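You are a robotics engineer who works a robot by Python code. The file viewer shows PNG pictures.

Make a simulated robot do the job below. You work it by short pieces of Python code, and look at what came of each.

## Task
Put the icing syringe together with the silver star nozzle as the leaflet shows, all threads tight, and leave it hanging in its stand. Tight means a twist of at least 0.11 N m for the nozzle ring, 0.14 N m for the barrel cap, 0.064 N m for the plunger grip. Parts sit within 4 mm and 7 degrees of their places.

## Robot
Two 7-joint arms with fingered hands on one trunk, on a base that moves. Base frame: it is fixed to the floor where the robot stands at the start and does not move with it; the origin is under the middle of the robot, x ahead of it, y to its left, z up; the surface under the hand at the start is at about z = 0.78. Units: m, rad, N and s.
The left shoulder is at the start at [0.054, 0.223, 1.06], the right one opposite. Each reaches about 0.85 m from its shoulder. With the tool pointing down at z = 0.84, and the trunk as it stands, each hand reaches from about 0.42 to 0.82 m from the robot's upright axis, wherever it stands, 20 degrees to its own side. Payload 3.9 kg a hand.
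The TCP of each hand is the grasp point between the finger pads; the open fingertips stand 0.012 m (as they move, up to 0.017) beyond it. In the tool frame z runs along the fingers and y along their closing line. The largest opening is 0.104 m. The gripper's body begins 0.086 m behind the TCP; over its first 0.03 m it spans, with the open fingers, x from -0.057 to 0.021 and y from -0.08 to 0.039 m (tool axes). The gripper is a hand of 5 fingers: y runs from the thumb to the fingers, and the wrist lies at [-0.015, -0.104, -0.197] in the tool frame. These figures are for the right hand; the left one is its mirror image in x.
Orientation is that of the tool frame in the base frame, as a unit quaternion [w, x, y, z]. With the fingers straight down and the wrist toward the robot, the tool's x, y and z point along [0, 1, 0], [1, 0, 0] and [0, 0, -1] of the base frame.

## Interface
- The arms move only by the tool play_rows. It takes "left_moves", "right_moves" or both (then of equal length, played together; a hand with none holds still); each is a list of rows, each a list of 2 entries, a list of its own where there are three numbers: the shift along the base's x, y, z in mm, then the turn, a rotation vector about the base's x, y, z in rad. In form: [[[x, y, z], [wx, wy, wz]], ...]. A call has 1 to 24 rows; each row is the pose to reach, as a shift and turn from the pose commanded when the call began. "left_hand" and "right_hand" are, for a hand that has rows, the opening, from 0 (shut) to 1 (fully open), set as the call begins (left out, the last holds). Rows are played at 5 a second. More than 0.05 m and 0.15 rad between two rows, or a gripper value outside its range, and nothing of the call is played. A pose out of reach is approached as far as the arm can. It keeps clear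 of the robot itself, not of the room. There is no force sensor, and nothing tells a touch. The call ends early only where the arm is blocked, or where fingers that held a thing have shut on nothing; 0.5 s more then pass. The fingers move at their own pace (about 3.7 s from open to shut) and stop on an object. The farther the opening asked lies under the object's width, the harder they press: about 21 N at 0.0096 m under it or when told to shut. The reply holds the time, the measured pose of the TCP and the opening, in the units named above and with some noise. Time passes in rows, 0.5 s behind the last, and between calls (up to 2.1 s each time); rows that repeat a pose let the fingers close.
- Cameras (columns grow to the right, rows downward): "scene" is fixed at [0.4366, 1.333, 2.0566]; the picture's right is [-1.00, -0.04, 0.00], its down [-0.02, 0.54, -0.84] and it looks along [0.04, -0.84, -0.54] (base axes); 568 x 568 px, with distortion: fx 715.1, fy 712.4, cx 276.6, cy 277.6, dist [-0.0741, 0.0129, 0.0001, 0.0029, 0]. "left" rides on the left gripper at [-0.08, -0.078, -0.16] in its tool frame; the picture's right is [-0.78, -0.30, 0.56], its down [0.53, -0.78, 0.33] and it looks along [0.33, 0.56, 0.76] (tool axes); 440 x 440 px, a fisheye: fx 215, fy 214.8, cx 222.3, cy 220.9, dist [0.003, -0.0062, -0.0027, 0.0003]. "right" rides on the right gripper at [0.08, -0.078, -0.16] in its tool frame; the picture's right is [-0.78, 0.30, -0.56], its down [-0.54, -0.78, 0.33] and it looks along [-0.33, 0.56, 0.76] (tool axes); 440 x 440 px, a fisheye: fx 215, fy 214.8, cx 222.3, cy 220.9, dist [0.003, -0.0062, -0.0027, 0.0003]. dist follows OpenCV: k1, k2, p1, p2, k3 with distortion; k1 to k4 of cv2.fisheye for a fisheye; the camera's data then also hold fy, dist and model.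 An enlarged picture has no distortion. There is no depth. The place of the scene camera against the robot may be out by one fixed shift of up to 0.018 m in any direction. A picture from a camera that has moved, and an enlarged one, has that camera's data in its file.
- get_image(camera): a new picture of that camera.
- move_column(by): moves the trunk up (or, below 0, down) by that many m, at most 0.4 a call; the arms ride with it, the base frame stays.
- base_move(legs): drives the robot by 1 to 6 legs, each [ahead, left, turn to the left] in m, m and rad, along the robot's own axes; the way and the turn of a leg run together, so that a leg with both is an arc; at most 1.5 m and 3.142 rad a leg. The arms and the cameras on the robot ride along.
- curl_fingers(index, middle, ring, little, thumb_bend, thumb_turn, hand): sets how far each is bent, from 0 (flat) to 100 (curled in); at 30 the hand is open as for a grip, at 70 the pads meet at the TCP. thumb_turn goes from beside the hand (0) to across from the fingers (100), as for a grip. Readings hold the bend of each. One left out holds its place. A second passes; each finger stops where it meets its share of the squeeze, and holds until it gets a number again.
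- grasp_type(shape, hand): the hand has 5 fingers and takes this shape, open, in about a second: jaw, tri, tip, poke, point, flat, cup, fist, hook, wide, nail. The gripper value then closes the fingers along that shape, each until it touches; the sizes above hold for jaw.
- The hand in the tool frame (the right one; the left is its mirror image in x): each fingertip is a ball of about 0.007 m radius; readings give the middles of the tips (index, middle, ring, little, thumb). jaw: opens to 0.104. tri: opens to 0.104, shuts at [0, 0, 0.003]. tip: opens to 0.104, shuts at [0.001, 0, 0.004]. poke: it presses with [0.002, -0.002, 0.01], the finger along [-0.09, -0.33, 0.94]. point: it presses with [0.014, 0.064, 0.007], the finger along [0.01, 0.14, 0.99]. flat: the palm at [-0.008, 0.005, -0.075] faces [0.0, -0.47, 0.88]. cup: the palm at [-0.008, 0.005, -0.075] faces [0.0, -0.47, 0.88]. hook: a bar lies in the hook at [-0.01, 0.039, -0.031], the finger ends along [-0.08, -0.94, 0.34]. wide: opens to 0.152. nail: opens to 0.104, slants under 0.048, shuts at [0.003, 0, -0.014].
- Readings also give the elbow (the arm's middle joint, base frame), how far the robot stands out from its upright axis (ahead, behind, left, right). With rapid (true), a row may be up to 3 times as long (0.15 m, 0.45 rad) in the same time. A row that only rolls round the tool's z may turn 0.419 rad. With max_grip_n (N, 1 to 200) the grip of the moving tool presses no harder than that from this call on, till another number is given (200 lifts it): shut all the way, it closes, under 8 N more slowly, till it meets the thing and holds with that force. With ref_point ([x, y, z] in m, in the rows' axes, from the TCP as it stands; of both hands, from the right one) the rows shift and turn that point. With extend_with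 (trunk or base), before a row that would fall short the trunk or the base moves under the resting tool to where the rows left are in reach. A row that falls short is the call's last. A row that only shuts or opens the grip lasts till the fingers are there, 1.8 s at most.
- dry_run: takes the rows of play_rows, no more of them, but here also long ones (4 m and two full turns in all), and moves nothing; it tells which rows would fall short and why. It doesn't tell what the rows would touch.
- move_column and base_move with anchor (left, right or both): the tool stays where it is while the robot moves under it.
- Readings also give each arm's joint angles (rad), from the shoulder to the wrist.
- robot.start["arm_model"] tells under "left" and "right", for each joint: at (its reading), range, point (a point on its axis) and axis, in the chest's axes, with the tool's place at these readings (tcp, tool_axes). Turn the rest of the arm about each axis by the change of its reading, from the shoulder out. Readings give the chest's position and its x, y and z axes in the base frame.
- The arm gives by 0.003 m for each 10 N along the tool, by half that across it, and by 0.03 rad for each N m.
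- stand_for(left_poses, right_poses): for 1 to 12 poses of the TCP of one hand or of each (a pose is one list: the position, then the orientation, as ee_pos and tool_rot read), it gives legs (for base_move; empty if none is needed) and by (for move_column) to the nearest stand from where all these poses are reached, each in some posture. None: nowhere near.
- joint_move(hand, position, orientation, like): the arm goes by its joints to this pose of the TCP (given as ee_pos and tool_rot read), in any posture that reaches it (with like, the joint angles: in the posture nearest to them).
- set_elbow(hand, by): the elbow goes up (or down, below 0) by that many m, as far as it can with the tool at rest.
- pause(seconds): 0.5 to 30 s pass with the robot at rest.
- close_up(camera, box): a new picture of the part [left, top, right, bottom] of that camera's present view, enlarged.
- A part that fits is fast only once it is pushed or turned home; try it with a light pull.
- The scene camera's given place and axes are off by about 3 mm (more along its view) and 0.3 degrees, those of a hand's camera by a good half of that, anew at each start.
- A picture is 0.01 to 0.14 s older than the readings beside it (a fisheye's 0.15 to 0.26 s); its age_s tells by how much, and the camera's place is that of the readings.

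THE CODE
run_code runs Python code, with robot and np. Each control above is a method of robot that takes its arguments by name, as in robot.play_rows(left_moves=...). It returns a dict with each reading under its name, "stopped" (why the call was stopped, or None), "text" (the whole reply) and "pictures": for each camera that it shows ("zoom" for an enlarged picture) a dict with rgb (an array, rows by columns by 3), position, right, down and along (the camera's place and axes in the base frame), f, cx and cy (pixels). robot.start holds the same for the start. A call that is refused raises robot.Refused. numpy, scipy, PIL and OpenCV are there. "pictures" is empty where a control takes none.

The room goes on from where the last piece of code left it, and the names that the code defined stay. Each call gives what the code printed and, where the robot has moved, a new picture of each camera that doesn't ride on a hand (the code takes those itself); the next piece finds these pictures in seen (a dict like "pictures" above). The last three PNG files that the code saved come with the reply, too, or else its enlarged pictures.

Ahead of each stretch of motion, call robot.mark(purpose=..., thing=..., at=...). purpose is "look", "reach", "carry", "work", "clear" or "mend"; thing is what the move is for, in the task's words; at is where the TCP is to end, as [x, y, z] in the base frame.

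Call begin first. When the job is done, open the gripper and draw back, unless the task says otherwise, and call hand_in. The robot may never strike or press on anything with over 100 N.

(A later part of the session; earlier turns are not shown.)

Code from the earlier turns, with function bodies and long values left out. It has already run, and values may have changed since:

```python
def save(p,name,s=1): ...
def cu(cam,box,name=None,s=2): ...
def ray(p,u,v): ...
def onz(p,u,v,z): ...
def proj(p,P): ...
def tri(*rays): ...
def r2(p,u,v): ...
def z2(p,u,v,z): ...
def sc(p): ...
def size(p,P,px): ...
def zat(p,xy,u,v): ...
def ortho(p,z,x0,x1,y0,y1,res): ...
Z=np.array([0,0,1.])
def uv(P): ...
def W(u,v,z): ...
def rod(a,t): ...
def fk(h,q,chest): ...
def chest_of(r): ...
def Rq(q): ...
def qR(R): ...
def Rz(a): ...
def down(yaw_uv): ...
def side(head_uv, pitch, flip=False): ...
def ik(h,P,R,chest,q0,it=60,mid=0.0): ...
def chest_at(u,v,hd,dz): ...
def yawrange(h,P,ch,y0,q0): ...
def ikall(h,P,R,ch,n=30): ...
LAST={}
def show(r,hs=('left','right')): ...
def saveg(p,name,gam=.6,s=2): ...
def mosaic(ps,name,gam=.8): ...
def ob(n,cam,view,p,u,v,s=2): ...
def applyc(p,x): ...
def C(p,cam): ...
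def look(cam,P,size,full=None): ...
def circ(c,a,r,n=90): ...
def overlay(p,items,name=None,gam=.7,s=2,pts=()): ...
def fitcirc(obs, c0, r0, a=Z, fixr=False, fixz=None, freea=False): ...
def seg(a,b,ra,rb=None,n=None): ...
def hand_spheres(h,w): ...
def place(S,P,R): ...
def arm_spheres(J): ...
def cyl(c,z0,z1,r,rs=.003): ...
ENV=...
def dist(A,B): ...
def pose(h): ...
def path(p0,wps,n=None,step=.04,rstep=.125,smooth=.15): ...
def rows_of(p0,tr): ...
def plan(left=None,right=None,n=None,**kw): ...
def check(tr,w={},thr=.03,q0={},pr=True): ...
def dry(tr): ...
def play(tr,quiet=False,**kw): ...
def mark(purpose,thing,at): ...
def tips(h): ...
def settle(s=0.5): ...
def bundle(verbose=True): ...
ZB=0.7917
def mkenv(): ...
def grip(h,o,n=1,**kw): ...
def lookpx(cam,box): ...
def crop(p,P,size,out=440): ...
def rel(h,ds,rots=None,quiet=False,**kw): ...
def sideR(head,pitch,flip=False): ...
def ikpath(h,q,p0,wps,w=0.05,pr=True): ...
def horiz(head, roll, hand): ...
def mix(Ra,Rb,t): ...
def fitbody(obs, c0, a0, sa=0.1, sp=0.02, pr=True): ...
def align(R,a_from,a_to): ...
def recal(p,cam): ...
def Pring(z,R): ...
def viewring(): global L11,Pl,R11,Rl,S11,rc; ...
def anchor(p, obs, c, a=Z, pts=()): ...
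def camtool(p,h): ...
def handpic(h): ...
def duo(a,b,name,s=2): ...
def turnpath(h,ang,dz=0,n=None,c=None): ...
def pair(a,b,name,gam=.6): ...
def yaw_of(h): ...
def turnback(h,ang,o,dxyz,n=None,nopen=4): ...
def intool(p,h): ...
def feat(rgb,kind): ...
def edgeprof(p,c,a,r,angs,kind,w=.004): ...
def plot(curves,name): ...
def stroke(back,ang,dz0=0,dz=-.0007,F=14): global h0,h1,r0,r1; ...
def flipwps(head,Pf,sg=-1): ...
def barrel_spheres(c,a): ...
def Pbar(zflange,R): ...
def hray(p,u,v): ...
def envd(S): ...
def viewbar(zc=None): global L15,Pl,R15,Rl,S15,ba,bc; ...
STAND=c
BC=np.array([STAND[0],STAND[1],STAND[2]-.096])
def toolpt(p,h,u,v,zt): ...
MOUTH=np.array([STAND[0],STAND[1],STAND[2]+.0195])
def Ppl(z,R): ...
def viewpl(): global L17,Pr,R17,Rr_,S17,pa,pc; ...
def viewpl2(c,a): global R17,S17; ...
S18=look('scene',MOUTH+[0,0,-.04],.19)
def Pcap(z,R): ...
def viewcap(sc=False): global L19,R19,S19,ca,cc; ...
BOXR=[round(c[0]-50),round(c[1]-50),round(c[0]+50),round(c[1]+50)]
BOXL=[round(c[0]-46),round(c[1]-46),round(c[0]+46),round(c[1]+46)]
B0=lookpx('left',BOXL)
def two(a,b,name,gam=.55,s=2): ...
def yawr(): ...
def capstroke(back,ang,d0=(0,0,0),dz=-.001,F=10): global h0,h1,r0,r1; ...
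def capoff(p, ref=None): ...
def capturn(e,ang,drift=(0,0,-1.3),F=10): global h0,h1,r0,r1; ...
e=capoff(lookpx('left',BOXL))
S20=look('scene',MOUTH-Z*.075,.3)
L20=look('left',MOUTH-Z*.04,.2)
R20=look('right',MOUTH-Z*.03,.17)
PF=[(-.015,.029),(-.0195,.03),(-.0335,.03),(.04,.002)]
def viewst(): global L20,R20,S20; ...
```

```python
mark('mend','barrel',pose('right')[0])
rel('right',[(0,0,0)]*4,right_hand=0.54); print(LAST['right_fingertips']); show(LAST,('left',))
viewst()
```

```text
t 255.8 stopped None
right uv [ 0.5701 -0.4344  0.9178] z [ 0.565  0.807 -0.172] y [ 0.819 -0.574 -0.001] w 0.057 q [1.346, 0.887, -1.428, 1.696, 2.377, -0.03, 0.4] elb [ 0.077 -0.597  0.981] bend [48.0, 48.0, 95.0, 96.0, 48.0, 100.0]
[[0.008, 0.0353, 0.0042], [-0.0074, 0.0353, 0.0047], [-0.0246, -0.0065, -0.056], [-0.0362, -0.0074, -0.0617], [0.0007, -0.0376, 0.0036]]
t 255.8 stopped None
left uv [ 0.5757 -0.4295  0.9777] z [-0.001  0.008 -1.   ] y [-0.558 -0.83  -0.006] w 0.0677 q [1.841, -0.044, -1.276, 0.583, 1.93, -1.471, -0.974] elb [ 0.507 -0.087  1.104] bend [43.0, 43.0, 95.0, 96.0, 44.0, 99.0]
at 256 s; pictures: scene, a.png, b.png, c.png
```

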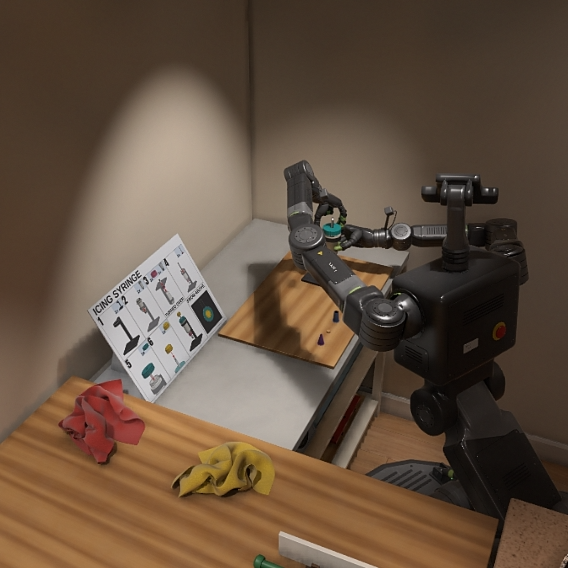

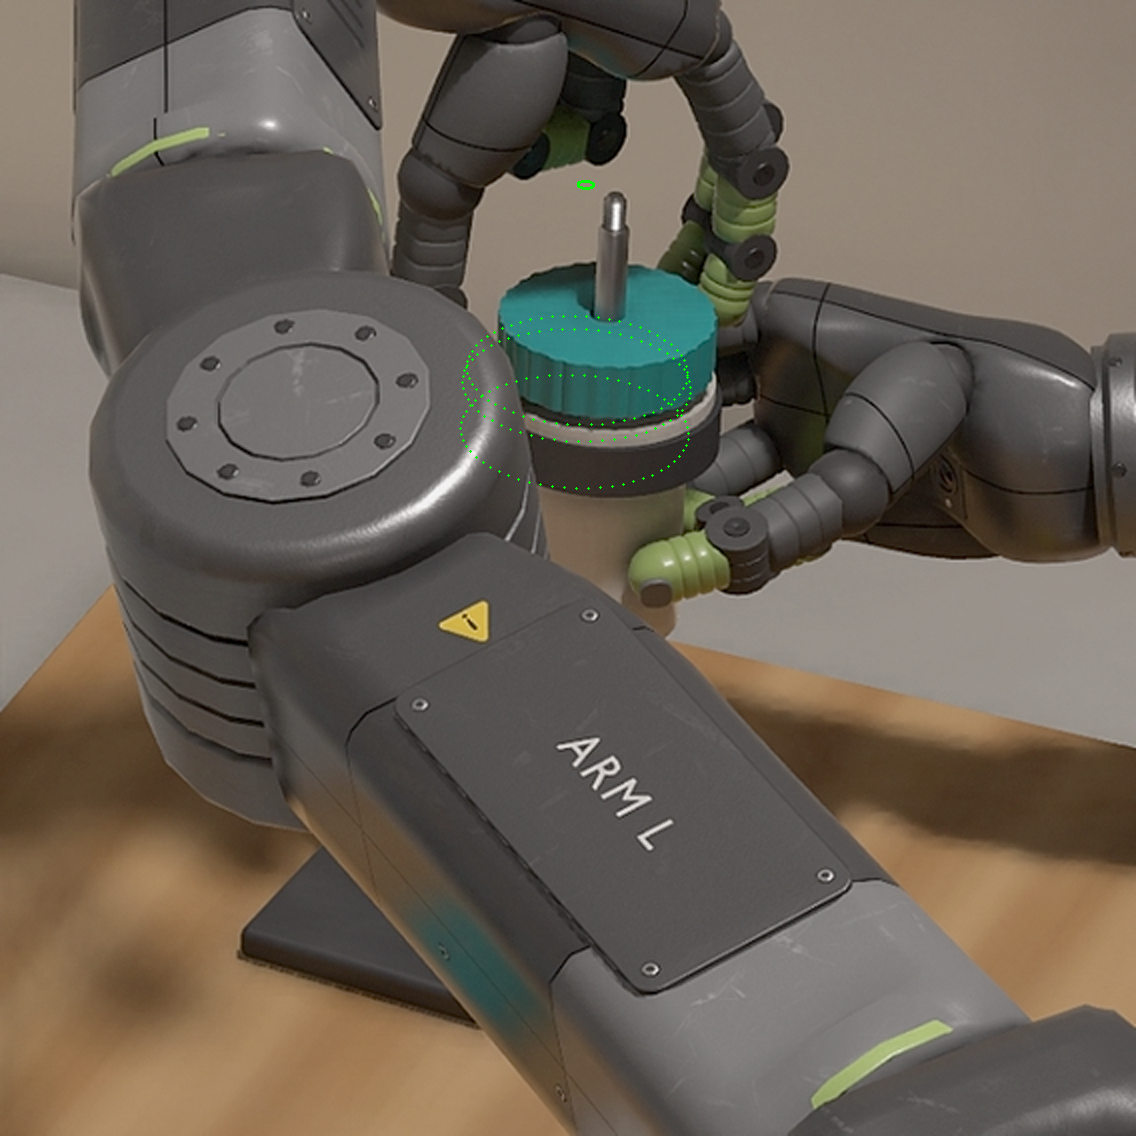

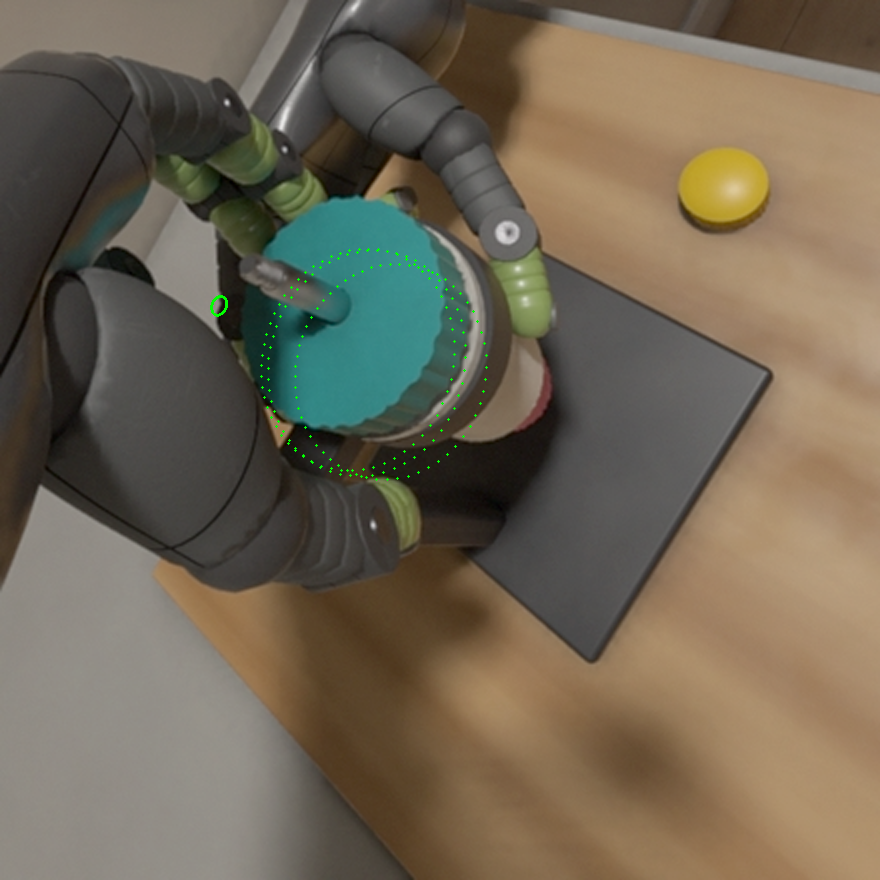

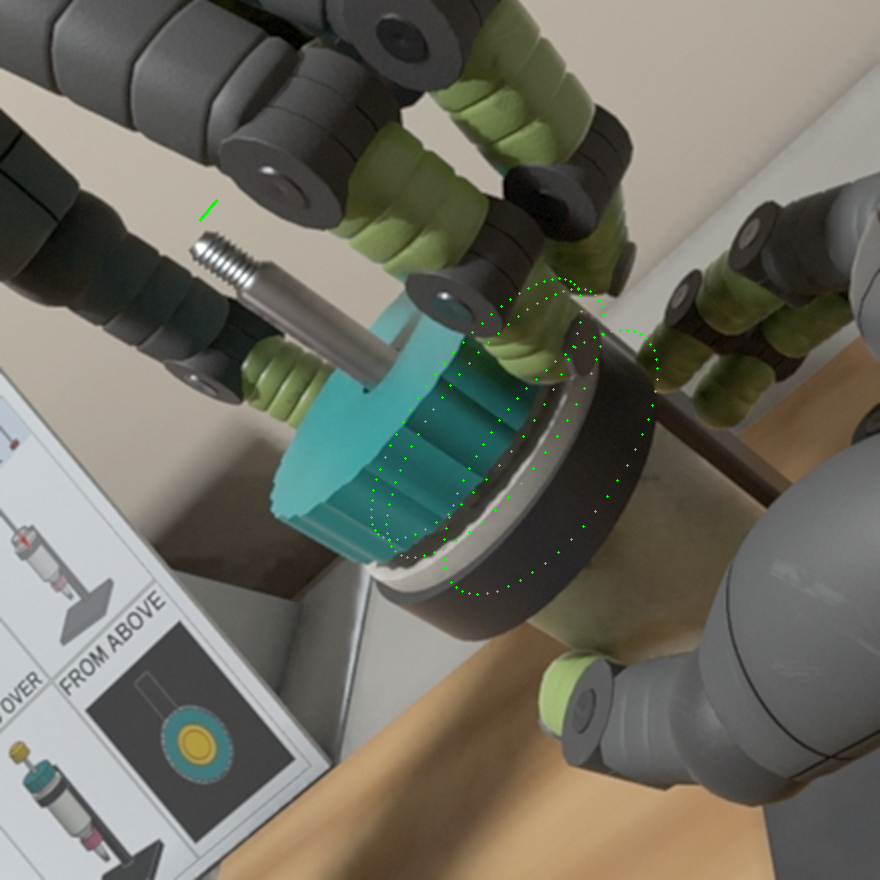

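```python
M2=W(.565,-.428,.9785)
L21=look('left',M2,.09); overlay(L21,[],'a.png'); R21=look('right',M2,.1); overlay(R21,[],'b.png'); S21=look('scene',M2,.15); overlay(S21,[],'c.png')
```

```text
at 256 s; pictures: a.png, b.png, c.png
```

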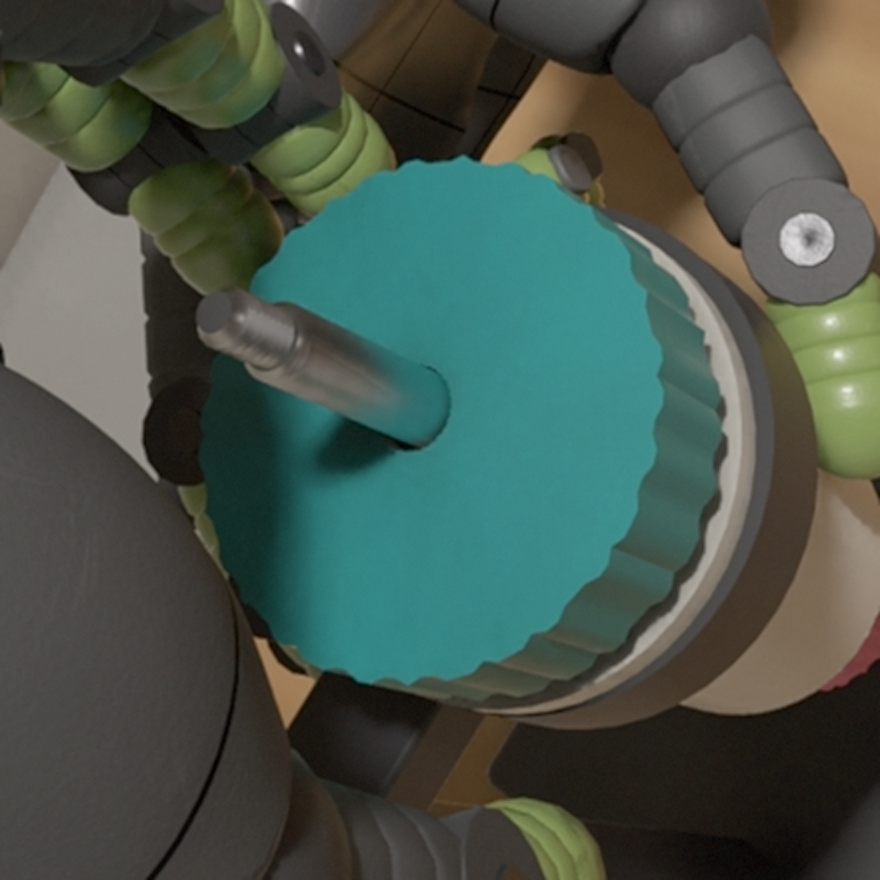

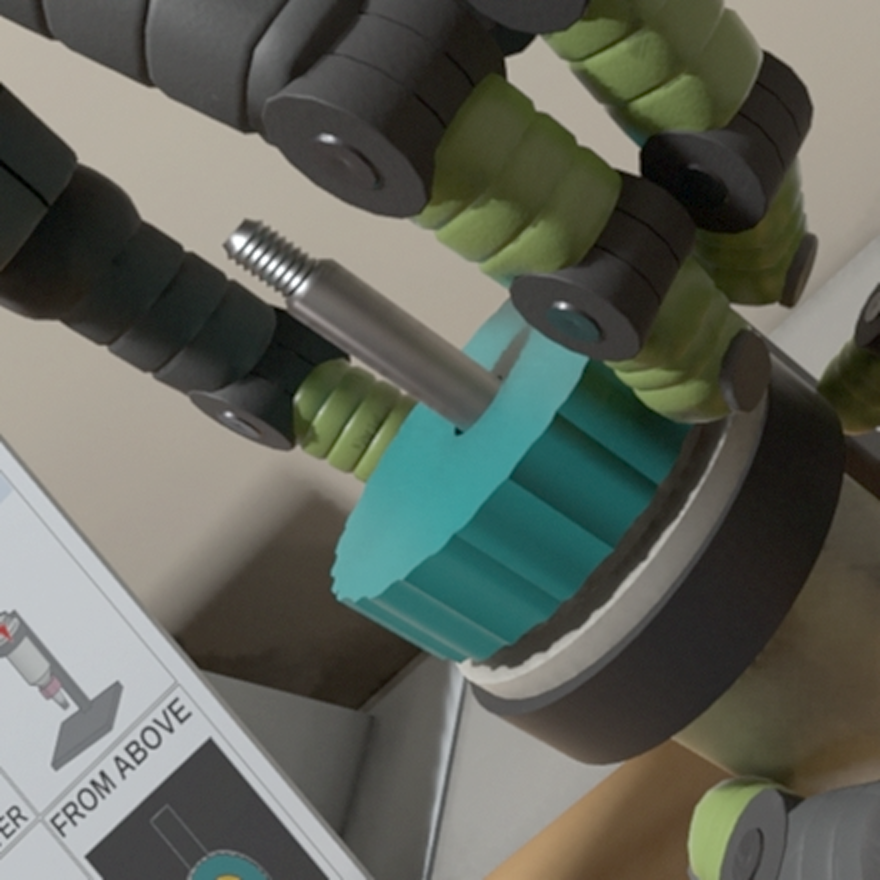

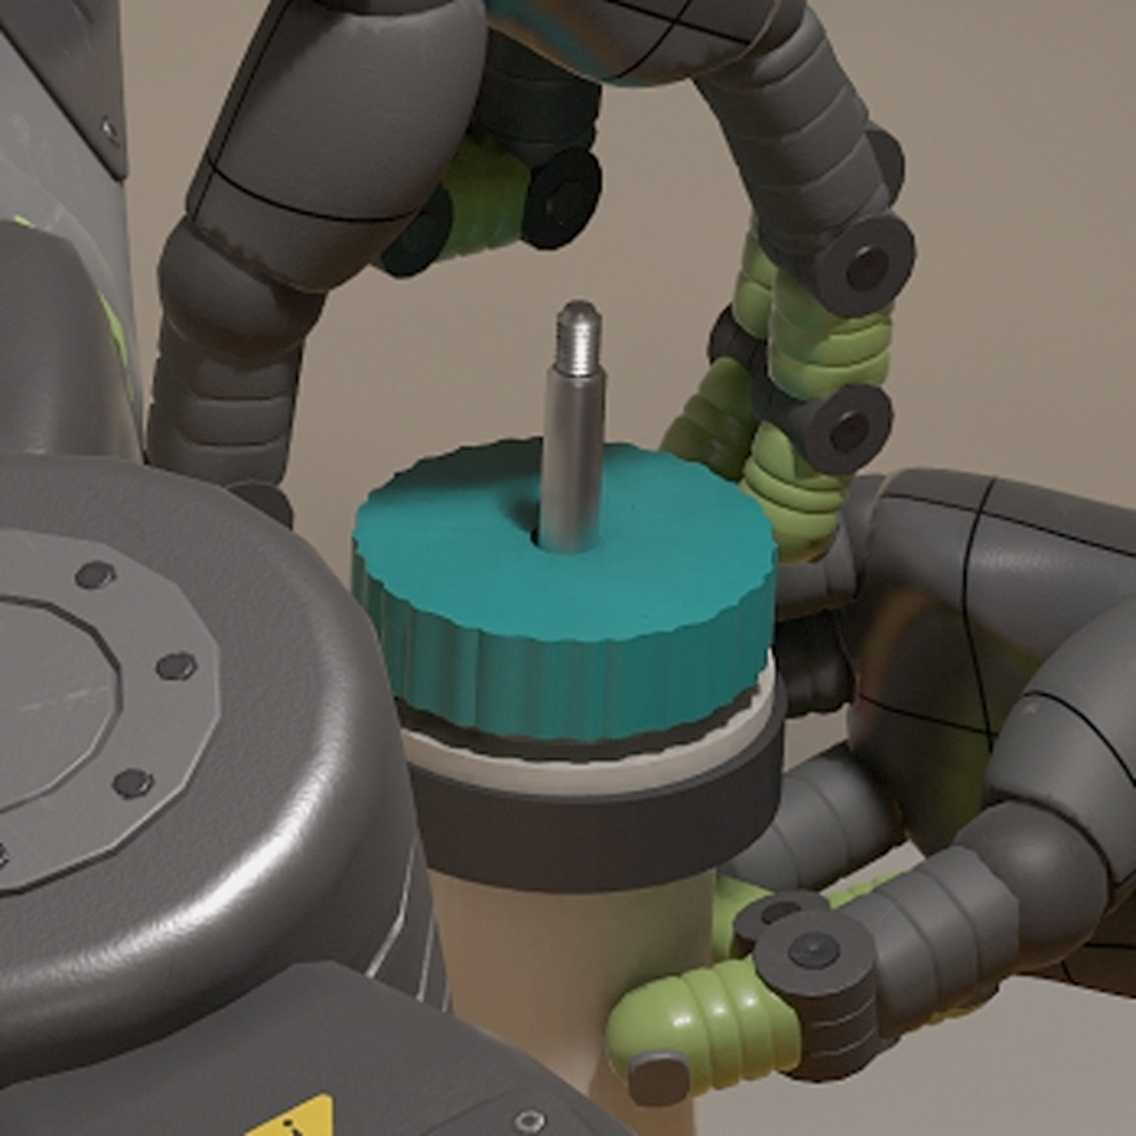

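```python
capL=[(200,450),(440,158),(662,380),(420,682),(265,265),(600,212),(612,550),(250,610),(530,638),(350,190)]
capS=[(353,540),(778,548),(565,642),(530,438),(420,607),(700,622),(420,463),(700,467)]
flS=[(565,770),(450,752),(700,748)]; flL=[(741,440),(700,575),(620,660)]
hoS=[(565,803),(450,785),(700,782),(786,700)]; hoL=[(773,420),(720,600),(600,700),(700,255)]; hbS=[(565,892),(470,880),(700,868)]; hbL=[(817,470),(760,645),(600,728)]
c1,_=fitbody([(L21,0,.0283,capL),(S21,0,.0283,capS)],M2,Z,sa=1e-3)
c2,_=fitbody([(L21,0,.029,flL),(S21,0,.029,flS)],M2-Z*.015,Z,sa=1e-3)
c3,_=fitbody([(L21,0,.03,hoL),(S21,0,.03,hoS),(L21,-.014,.03,hbL),(S21,-.014,.03,hbS)],M2-Z*.0195,Z,sa=1e-3)
def hz(p,u,v,c):
    o,d=r2(p,u,v) if isinstance(r2(p,u,v),tuple) else (p['position'],r2(p,u,v)); t=((c-o)[:2]@d[:2])/(d[:2]@d[:2]); return (o+t*d)[2]
n=(S21['position']-c1); n[2]=0; n/=np.linalg.norm(n)
print('scene z: rod tip',hz(S21,579,307,c1),'shoulder',hz(S21,576,374,c1),'cap top',hz(S21,565,642,c1+n*.028),'cap bottom',hz(S21,562,739,c1+n*.028),'flange top',hz(S21,561,770,c1+n*.029),'hoop top',hz(S21,560,803,c3+n*.03))
n0=n; print('before: mouth',hz(S18,574,429,MOUTH+n*.0222),'flange top',hz(S18,570,529,MOUTH+n*.029),'hoop top',hz(S18,569,550,MOUTH+n*.03),'shoulder',hz(S18,586,215,MOUTH))
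Pl,Rl=pose('left'); Pr,Rr_=pose('right')
ct,_=fitbody([(intool(L21,'left'),0,.0283,capL)],Rl.T@(c1-Pl),Rl.T@Z,sa=1e-3,pr=False); print('cap in left',ct.round(4),uv(Pl+Rl@ct))
q_=intool(R21,'right')
cb,ab=fitbody([(q_,0,.0283,[(332,580),(345,600),(405,578),(510,478),(588,360),(362,490),(480,335)]),(q_,-.015,.0283,[(460,662),(510,645),(612,550),(685,440)]),(q_,.0255,.0041,[(328,260),(290,308)])],Rr_.T@(c1-Pr),Rr_.T@Z,sa=1e-3,pr=False); print('right axis at x=0',(cb-ab*cb[0]/ab[0]).round(4),uv(Pr+Rr_@cb))
overlay(q_,[(cb,ab,[(0,.0283),(-.015,.0283),(-.019,.029),(-.023,.029),(.0255,.0041),(.036,.002)])],'a.png')
```

```text
c [ 0.5648 -0.4274  0.9832] a [ 0. -0.  1.] rms px 3.3 mean 0.1
c [ 0.5644 -0.428   0.9637] a [0. 0. 1.] rms px 2.8 mean -0.1
c [ 0.5638 -0.4267  0.9603] a [0. 0. 1.] rms px 3.6 mean -0.5
scene z: rod tip 1.018533722057933 shoulder 1.008387280162457 cap top 0.9830212564624459 cap bottom 0.9681633660258699 flange top 0.963963518783413 hoop top 0.960011398109204
before: mouth 0.9789644806482878 flange top 0.9636614790291516 hoop top 0.9601955660941497 shoulder 1.0074567257858076
cap in left [-0.0104  0.0049 -0.0063] [ 0.5644 -0.4278  0.984 ]
right axis at x=0 [ 0.     -0.0077  0.003 ] [ 0.5655 -0.4275  0.98  ]
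at 256 s; pictures: a.png
```

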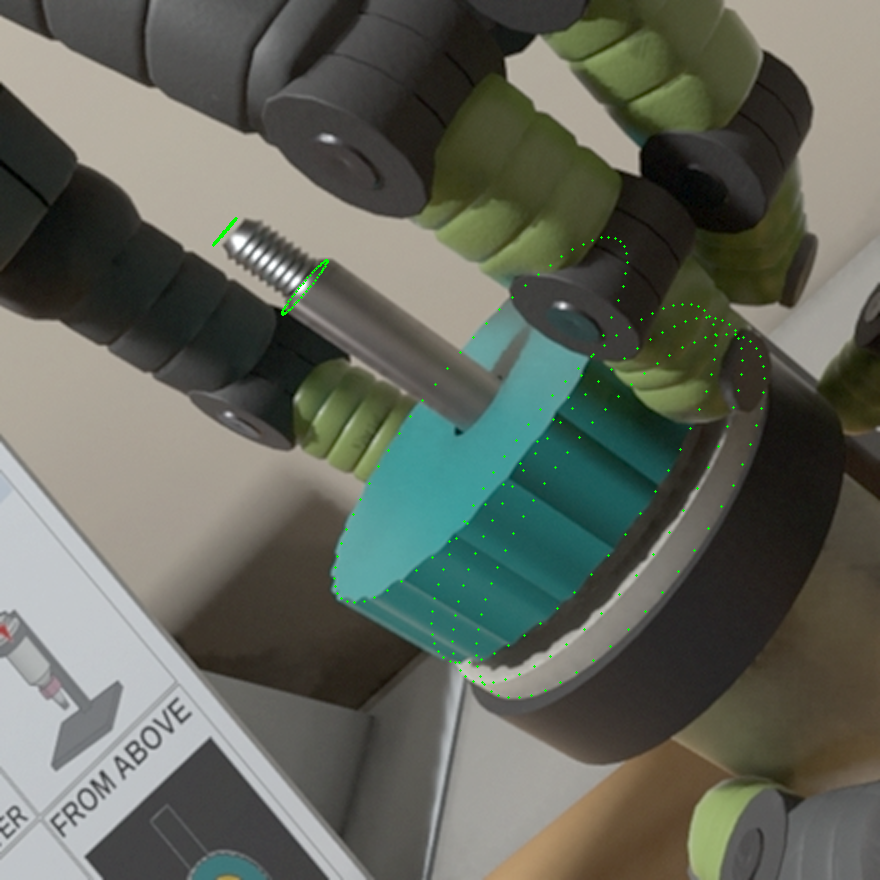

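```python
dS=W(.5644-.5744,-.4278+.4295,0); MOUTH=MOUTH+dS; STAND=STAND+dS; BC=BC+dS
for k in ('standring','post','rod','barrel'): ENV[k]=ENV[k]+np.r_[dS,0]
R1=align(Rl,Rl[:,2],-Z); P1=Pl+Rl@ct-R1@np.array([-.0002,-.0005,-.0046]); Gr=Pr+Rr_@np.array([0,-.0072,0])
tl=[((Pl+P1)/2,R1),(P1,Rz(.05)@R1)]+[(P1,Rz(np.radians(a))@R1) for a in (12,26,41,56,68,75)]
tr={'left':tl,'right':[((Pr+Gr)/2,Rr_)]+[(Gr,Rr_)]*7}
check(tr); mark('mend','barrel cap',P1)
play(tr,left_hand=0.6,right_hand=0.46)
rel('right',[(0,0,0)]*3,right_hand=0,max_grip_n=20); print(np.array(LAST['right_fingertips'])[[0,1,4]].tolist())
h0=lookpx('left',BOXL); e=capoff(h0); two(B0,h0,'a.png',s=1.5); S21=look('scene',M2,.15); overlay(S21,[],'b.png')
```

```text
rows 8 ikerr 0.0000 {('left', 'standring'): (0.0119, 0), ('left', 'post'): (0.0193, 7), ('left', 'rod'): (0.0121, 7), ('left', 'barrel'): (0.0079, 0), ('right', 'standring'): (0.0078, 1), ('right', 'post'): (0.0144, 1), ('right', 'barrel'): (-0.0006, 0), 'LR': (0.0193, 3)} {'left': [1.98, 0.12, -1.57, 1.3, 1.31, -1.25, 0.92], 'right': [1.3, 0.9, -1.37, 1.72, 1.91, -0.05, 0.84]}
t 257.9 stopped None
left uv [ 0.5643 -0.4269  0.9786] z [ 0.008  0.002 -1.   ] y [ 0.658 -0.753  0.003] w 0.0635 q [2.039, 0.134, -1.66, 1.321, 1.368, -1.194, 0.941] elb [ 0.524 -0.034  1.158] bend [45.0, 46.0, 95.0, 96.0, 46.0, 100.0]
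right uv [ 0.5646 -0.4308  0.9202] z [ 0.565  0.807 -0.172] y [ 0.819 -0.574 -0.001] w 0.0469 q [1.353, 0.902, -1.447, 1.724, 2.375, -0.01, 0.407] elb [ 0.074 -0.597  0.986] bend [51.0, 52.0, 95.0, 96.0, 52.0, 100.0]
 err mm [ 0.   1.5 -0.8] mrad [ 2. -8.  1.]
 err mm [ 0.4 -0.5  2.4] mrad [0. 0. 0.]
t 259.3 stopped None
right uv [ 0.5645 -0.4308  0.9201] z [ 0.565  0.807 -0.172] y [ 0.819 -0.574 -0.001] w 0.0358 q [1.354, 0.902, -1.449, 1.724, 2.375, -0.009, 0.407] elb [ 0.074 -0.597  0.986] bend [56.0, 56.0, 100.0, 100.0, 55.0, 100.0]
[[0.0092, 0.0259, 0.0044], [-0.008, 0.0262, 0.0035], [0.0001, -0.0279, 0.0026]]
px [ -3.1 -20.1] uv mm [ 1.  -1.8 -0. ]
at 259 s; pictures: scene, a.png, b.png
```

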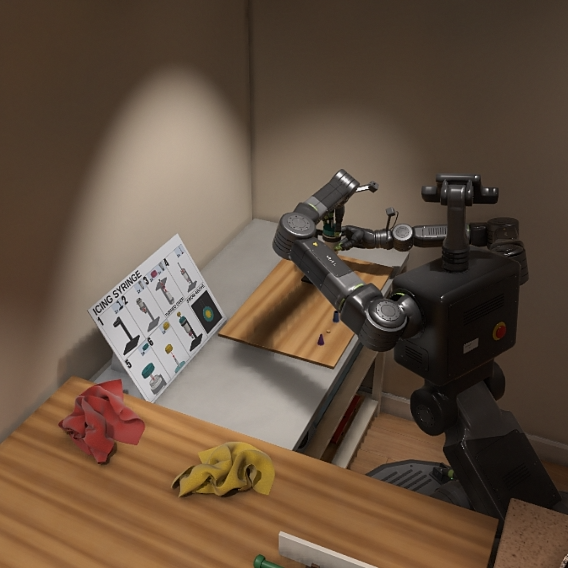

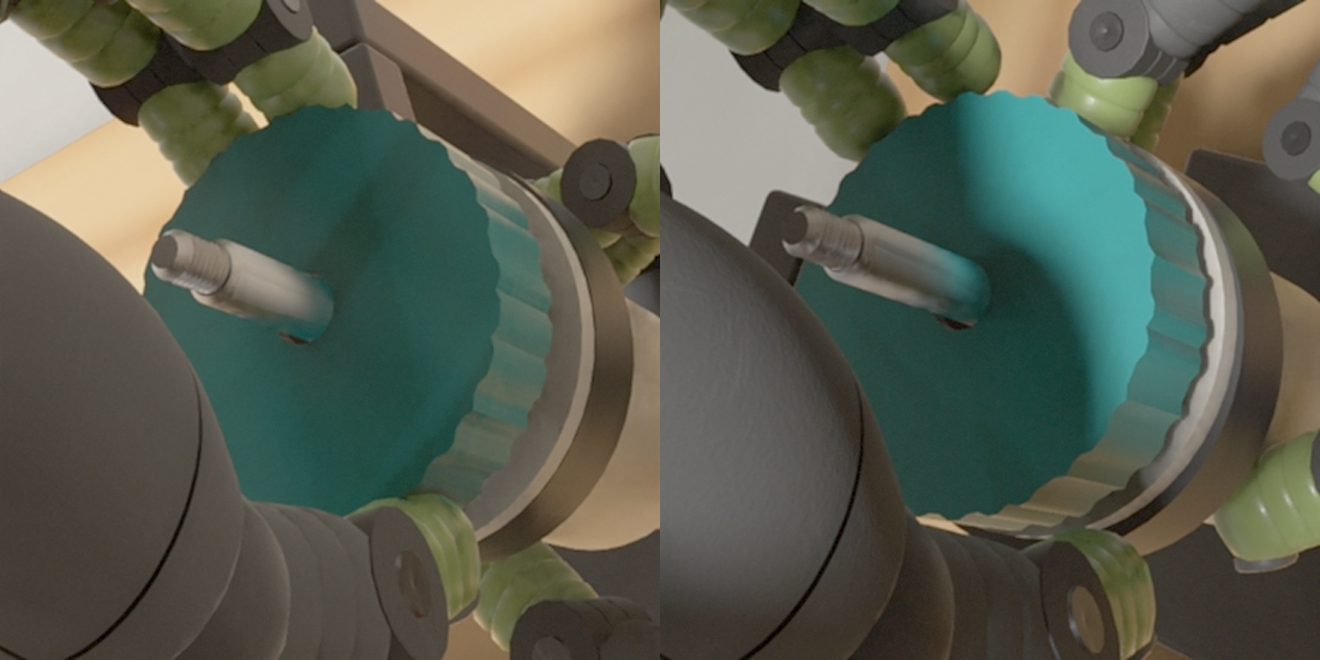

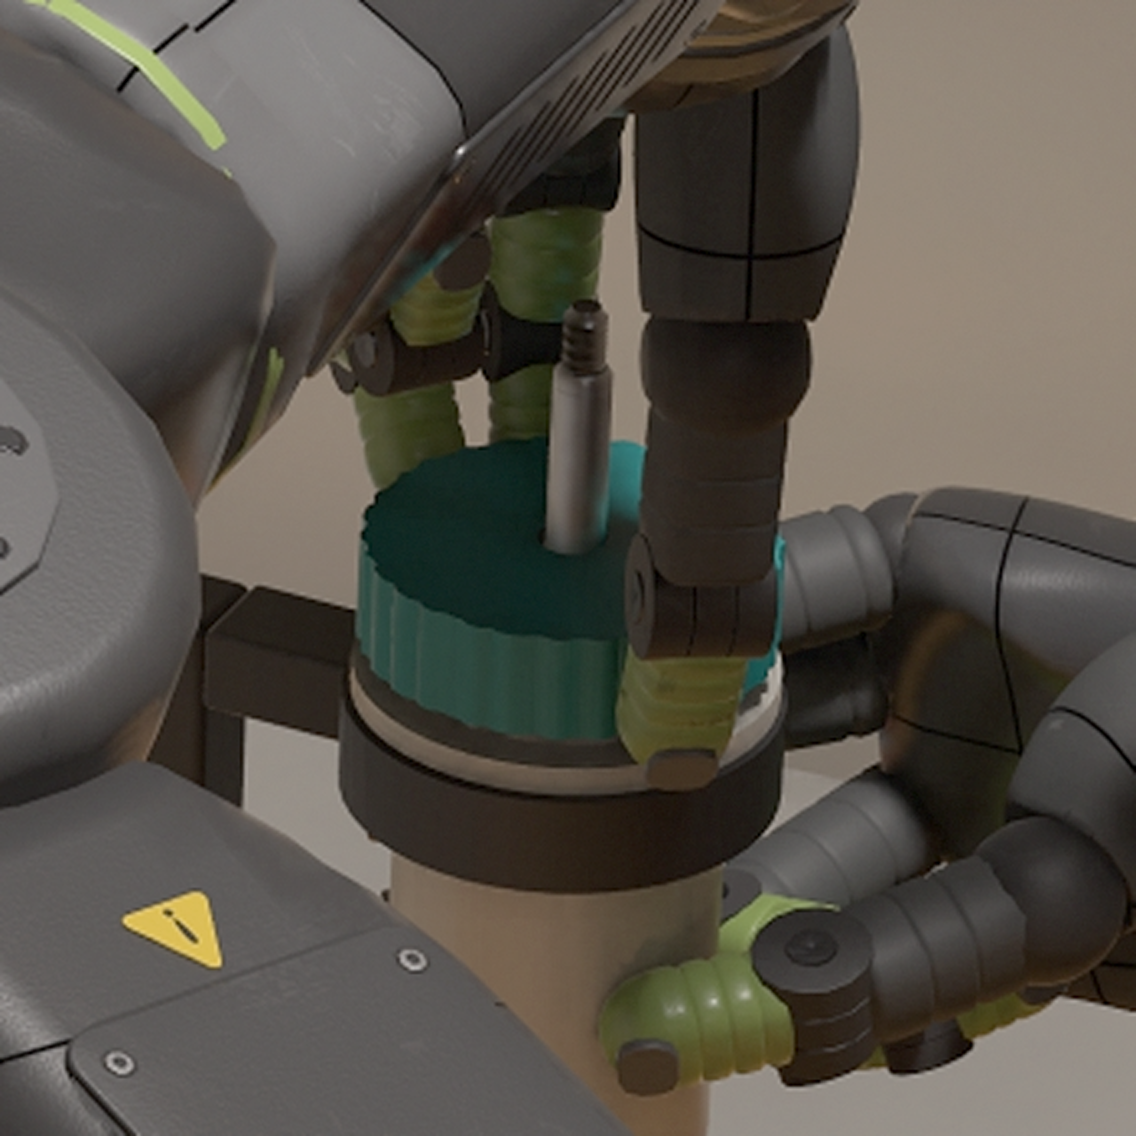

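```python
mark('work','barrel cap',P1)
rel('left',[(e[0]*.75,e[1]*.75,0)]*4,left_hand=0,max_grip_n=12); settle(); h0=lookpx('left',BOXL); r0=lookpx('right',BOXR); s0=look('scene',M2,.15); y0=yawr(); yl0=yaw_of('left'); print(np.array(LAST['left_fingertips'])[[0,1,4]].tolist())
play(turnpath('left',-18,dz=-.0002,n=4)); settle(); show(LAST,('right',)); h1=lookpx('left',BOXL); r1=lookpx('right',BOXR); s1=look('scene',M2,.15)
print(np.array(LAST['left_fingertips'])[[0,1,4]].tolist(),np.array(LAST['right_fingertips'])[[0,1,4]].tolist(),'right heading',y0,yawr(),'left yaw',yl0,yaw_of('left'))
two(h0,h1,'a.png',s=1.8); two(r0,r1,'b.png',s=1.8); two(s0,s1,'c.png',s=1.4)
```

```text
t 260.6 stopped None
left uv [ 0.5634 -0.4282  0.9776] z [ 0.005  0.003 -1.   ] y [ 0.653 -0.758  0.001] w 0.0497 q [2.037, 0.131, -1.658, 1.312, 1.37, -1.192, 0.932] elb [ 0.522 -0.037  1.16 ] bend [51.0, 51.0, 98.0, 99.0, 50.0, 100.0]
[[-0.0097, 0.0318, 0.0037], [0.0087, 0.0325, 0.0038], [-0.0001, -0.0322, 0.0033]]
t 262.3 stopped None
left uv [ 0.5647 -0.4276  0.9784] z [ 0.003  0.003 -1.   ] y [ 0.397 -0.918 -0.002] w 0.049 q [1.986, 0.176, -1.593, 1.278, 1.492, -1.1, 0.538] elb [ 0.534 -0.022  1.143] bend [51.0, 52.0, 100.0, 100.0, 51.0, 98.0]
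 err mm [1.1 0.8 1. ] mrad [ 2.  3. 11.]
t 262.8 stopped None
right uv [ 0.5649 -0.4308  0.92  ] z [ 0.574  0.801 -0.172] y [ 0.813 -0.582  0.001] w 0.0354 q [1.374, 0.906, -1.473, 1.733, 2.381, 0.012, 0.412] elb [ 0.074 -0.598  0.986] bend [56.0, 57.0, 100.0, 100.0, 55.0, 100.0]
[[-0.0081, 0.0312, 0.0039], [0.0087, 0.0316, 0.0037], [-0.0041, -0.0342, 0.0034]] [[0.0095, 0.0252, 0.0038], [-0.0077, 0.0248, 0.003], [0.001, -0.0289, 0.0035]] right heading 54.99 54.39 left yaw -49.24500741762889 -66.51027910989836
at 263 s; pictures: scene, a.png, b.png, c.png
```

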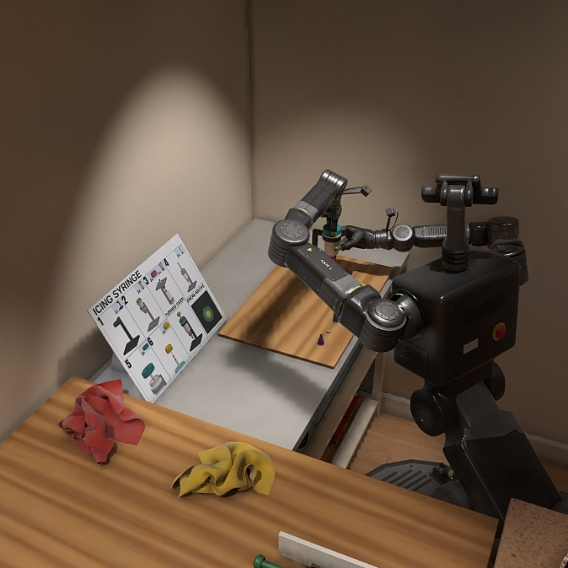

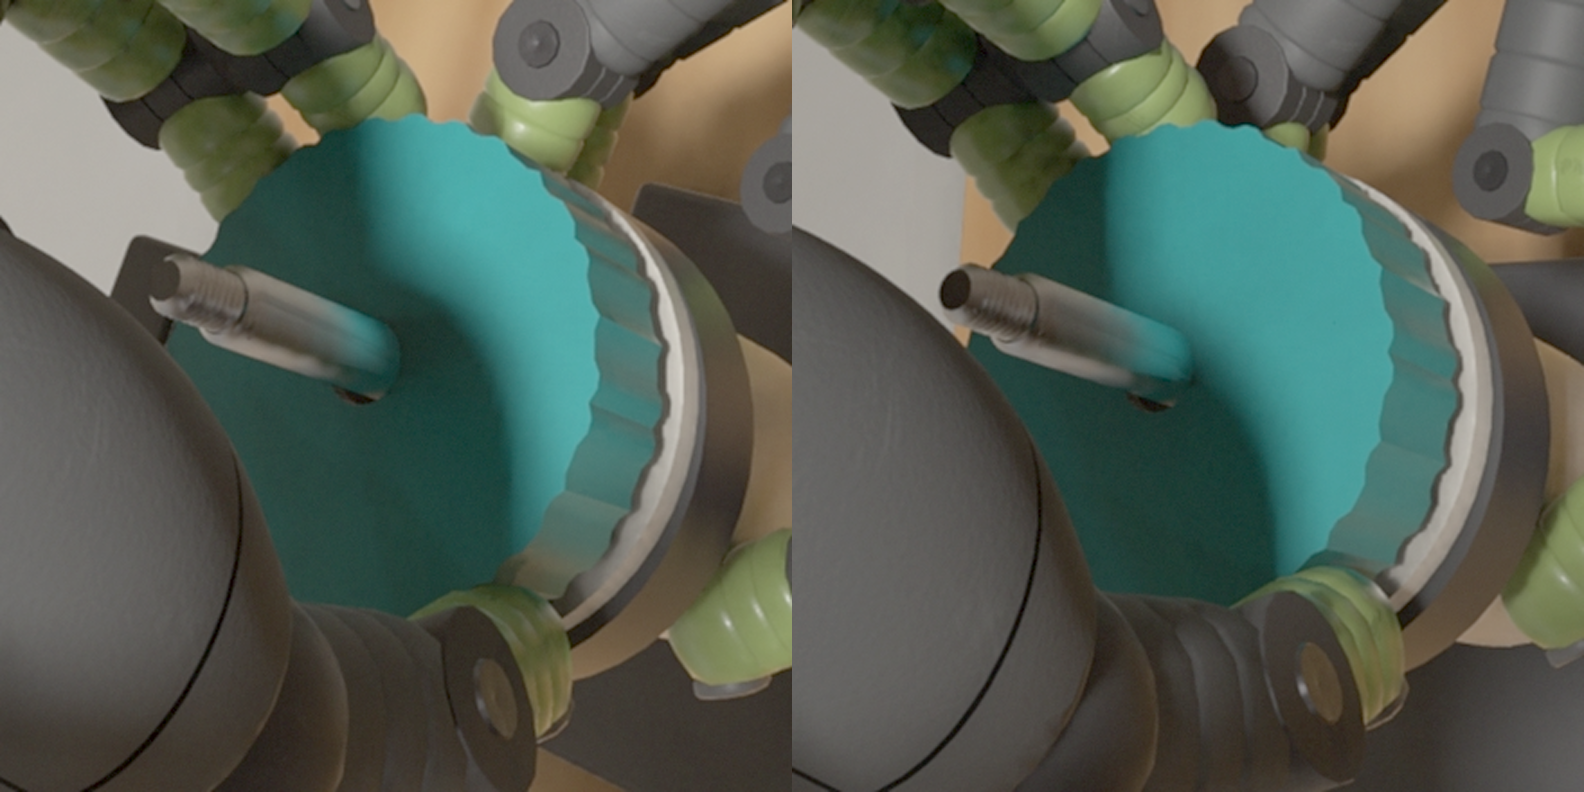

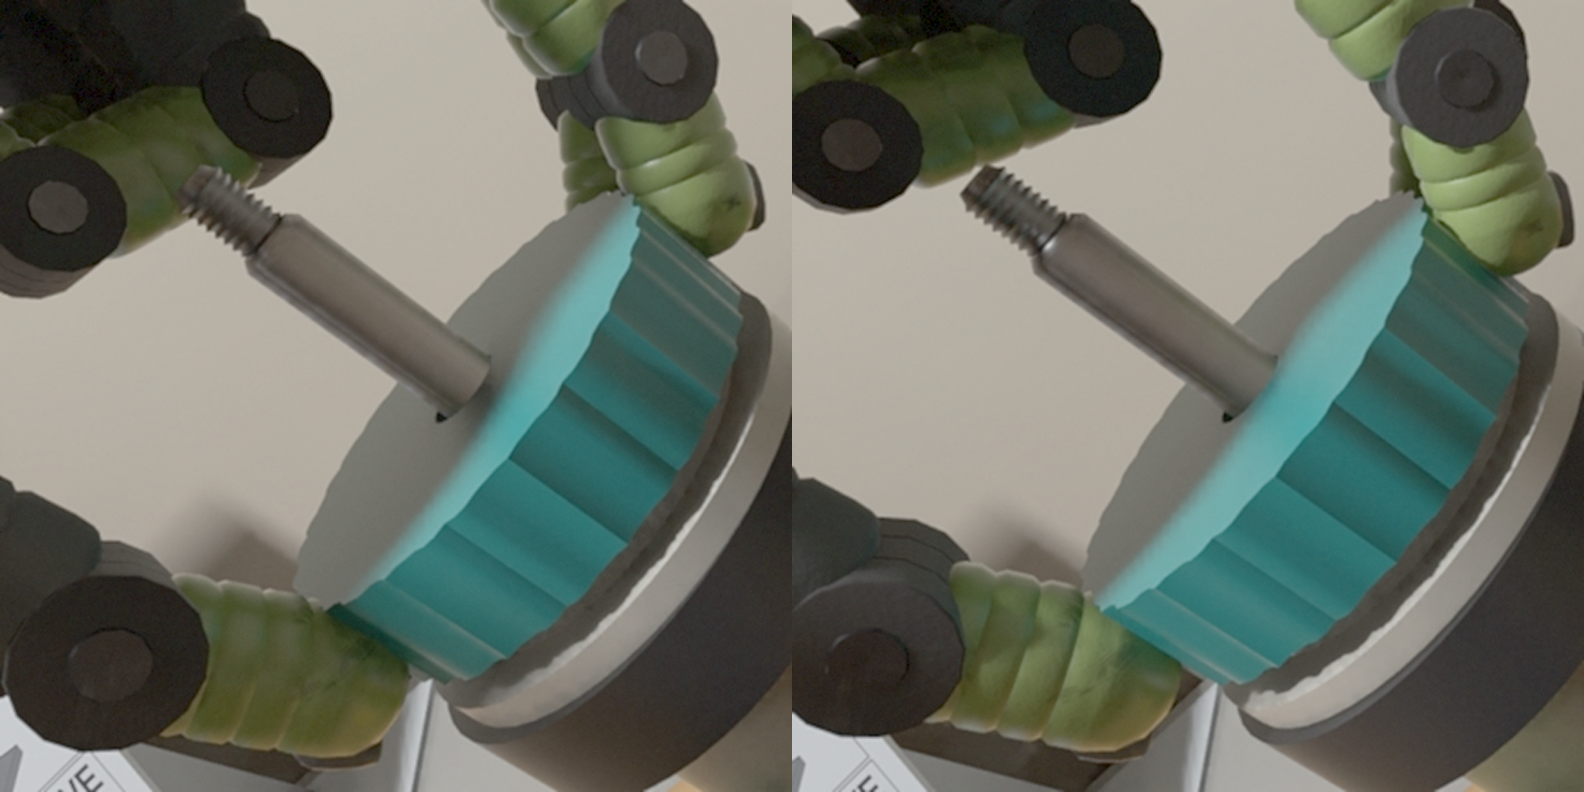

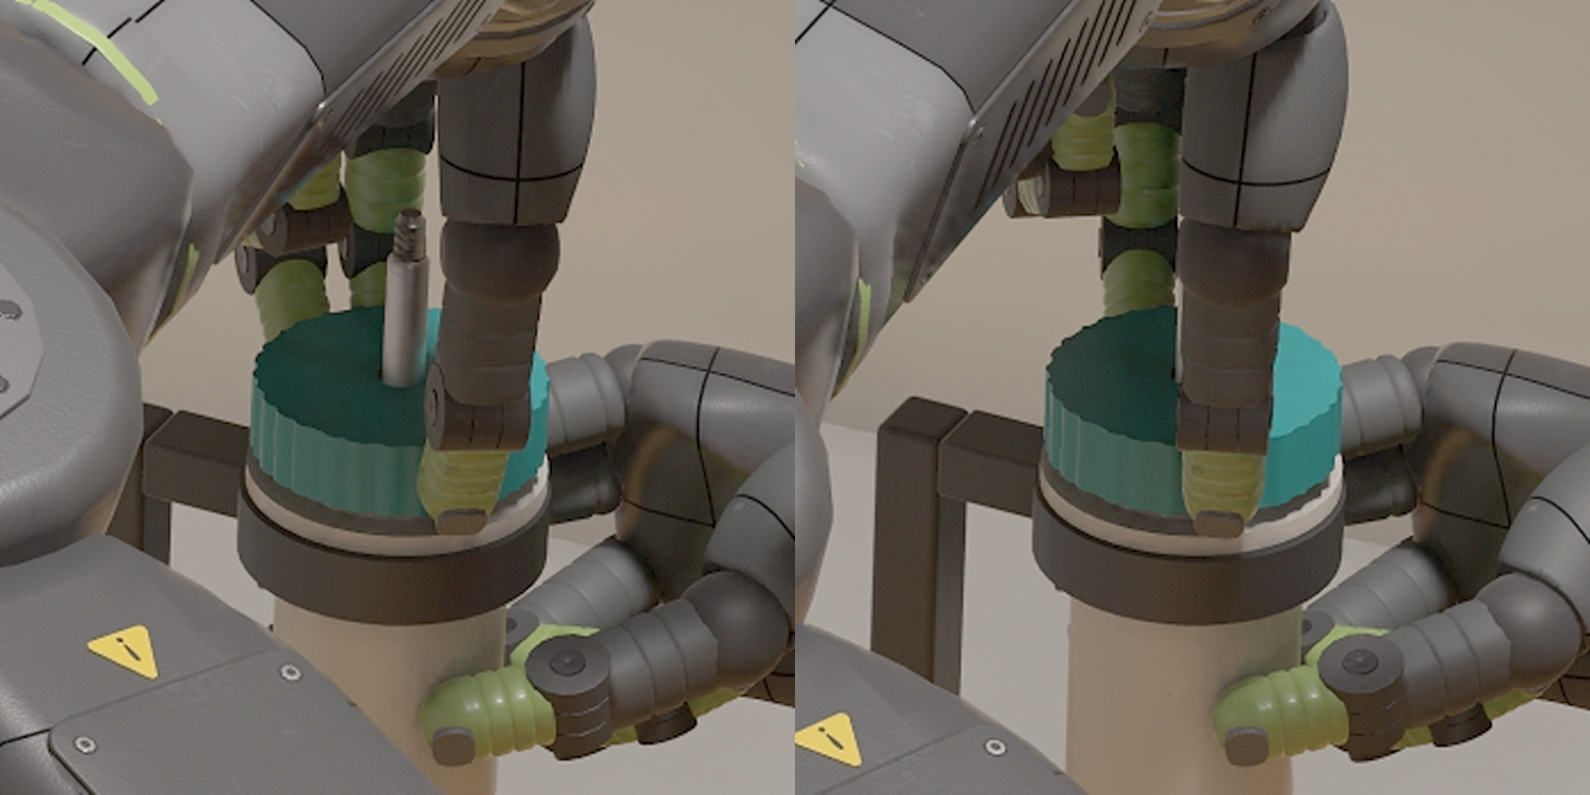

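```python
GP=W(.4534,-.4087,.806)
Pl,Rl=pose('left')
for y in (-40,-55,-70,-85,-100,-115):
    Rg=down(y); tr=plan(left=[(Pl+Z*.055,Rl,.025),(W(.47,-.385,1.02),Rg),(GP+Z*.09,Rg),(GP,Rg,.02)]); print(y,end=' '); check(tr,{'left':.05},thr=.04)
Lg=look('left',GP,.07); overlay(Lg,[(W(.4534,-.4087,ZB),Z,[(0,.016),(.014,.016)])],'a.png')
```

```text
-40 rows 16 ikerr 0.0000 {('left', 'standring'): (0.0229, 9), ('left', 'post'): (0.0359, 0), ('left', 'grip'): (0.0073, 15), ('left', 'rod'): (0.004, 3), ('left', 'barrel'): (0.0122, 0), ('left', 'table'): (0.0025, 15), 'LR': (-0.0032, 10)} {'left': [1.77, 0.03, -1.79, 1.65, 0.93, -1.32, 1.6]}
-55 rows 15 ikerr 0.0000 {('left', 'standring'): (0.0239, 10), ('left', 'post'): (0.0356, 0), ('left', 'grip'): (0.0072, 14), ('left', 'rod'): (0.0053, 3), ('left', 'barrel'): (0.0119, 0), ('left', 'table'): (0.0025, 14), 'LR': (-0.0059, 9)} {'left': [1.71, 0.12, -1.73, 1.68, 0.91, -1.19, 1.31]}
-70 rows 15 ikerr 0.0000 {('left', 'standring'): (0.0204, 10), ('left', 'post'): (0.0356, 0), ('left', 'grip'): (0.0072, 14), ('left', 'rod'): (0.008, 3), ('left', 'barrel'): (0.0119, 0), ('left', 'table'): (0.0025, 14), 'LR': (-0.0044, 9)} {'left': [1.66, 0.18, -1.66, 1.67, 0.97, -1.06, 0.97]}
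-85 rows 15 ikerr 0.0000 {('left', 'standring'): (0.0213, 10), ('left', 'post'): (0.0356, 0), ('left', 'grip'): (0.0073, 14), ('left', 'rod'): (0.0108, 3), ('left', 'barrel'): (0.0119, 0), ('left', 'table'): (0.0025, 14), 'LR': (0.0002, 12)} {'left': [1.61, 0.22, -1.6, 1.63, 1.12, -0.95, 0.57]}
-100 rows 17 ikerr 0.0000 {('left', 'standring'): (0.0238, 13), ('left', 'post'): (0.036, 0), ('left', 'grip'): (0.0072, 16), ('left', 'rod'): (0.0104, 3), ('left', 'barrel'): (0.0123, 0), ('left', 'table'): (0.0025, 16), 'LR': (-0.004, 14)} {'left': [1.56, 0.22, -1.52, 1.54, 1.33, -0.93, 0.12]}
-115 rows 19 ikerr 0.0000 {('left', 'standring'): (0.0191, 16), ('left', 'post'): (0.0364, 0), ('left', 'grip'): (0.0072, 18), ('left', 'rod'): (0.0124, 4), ('left', 'barrel'): (0.0127, 0), ('left', 'table'): (0.0025, 18), 'LR': (-0.0052, 16)} {'left': [1.5, 0.19, -1.43, 1.43, 1.53, -1.01, -0.32]}
at 263 s; pictures: a.png
```

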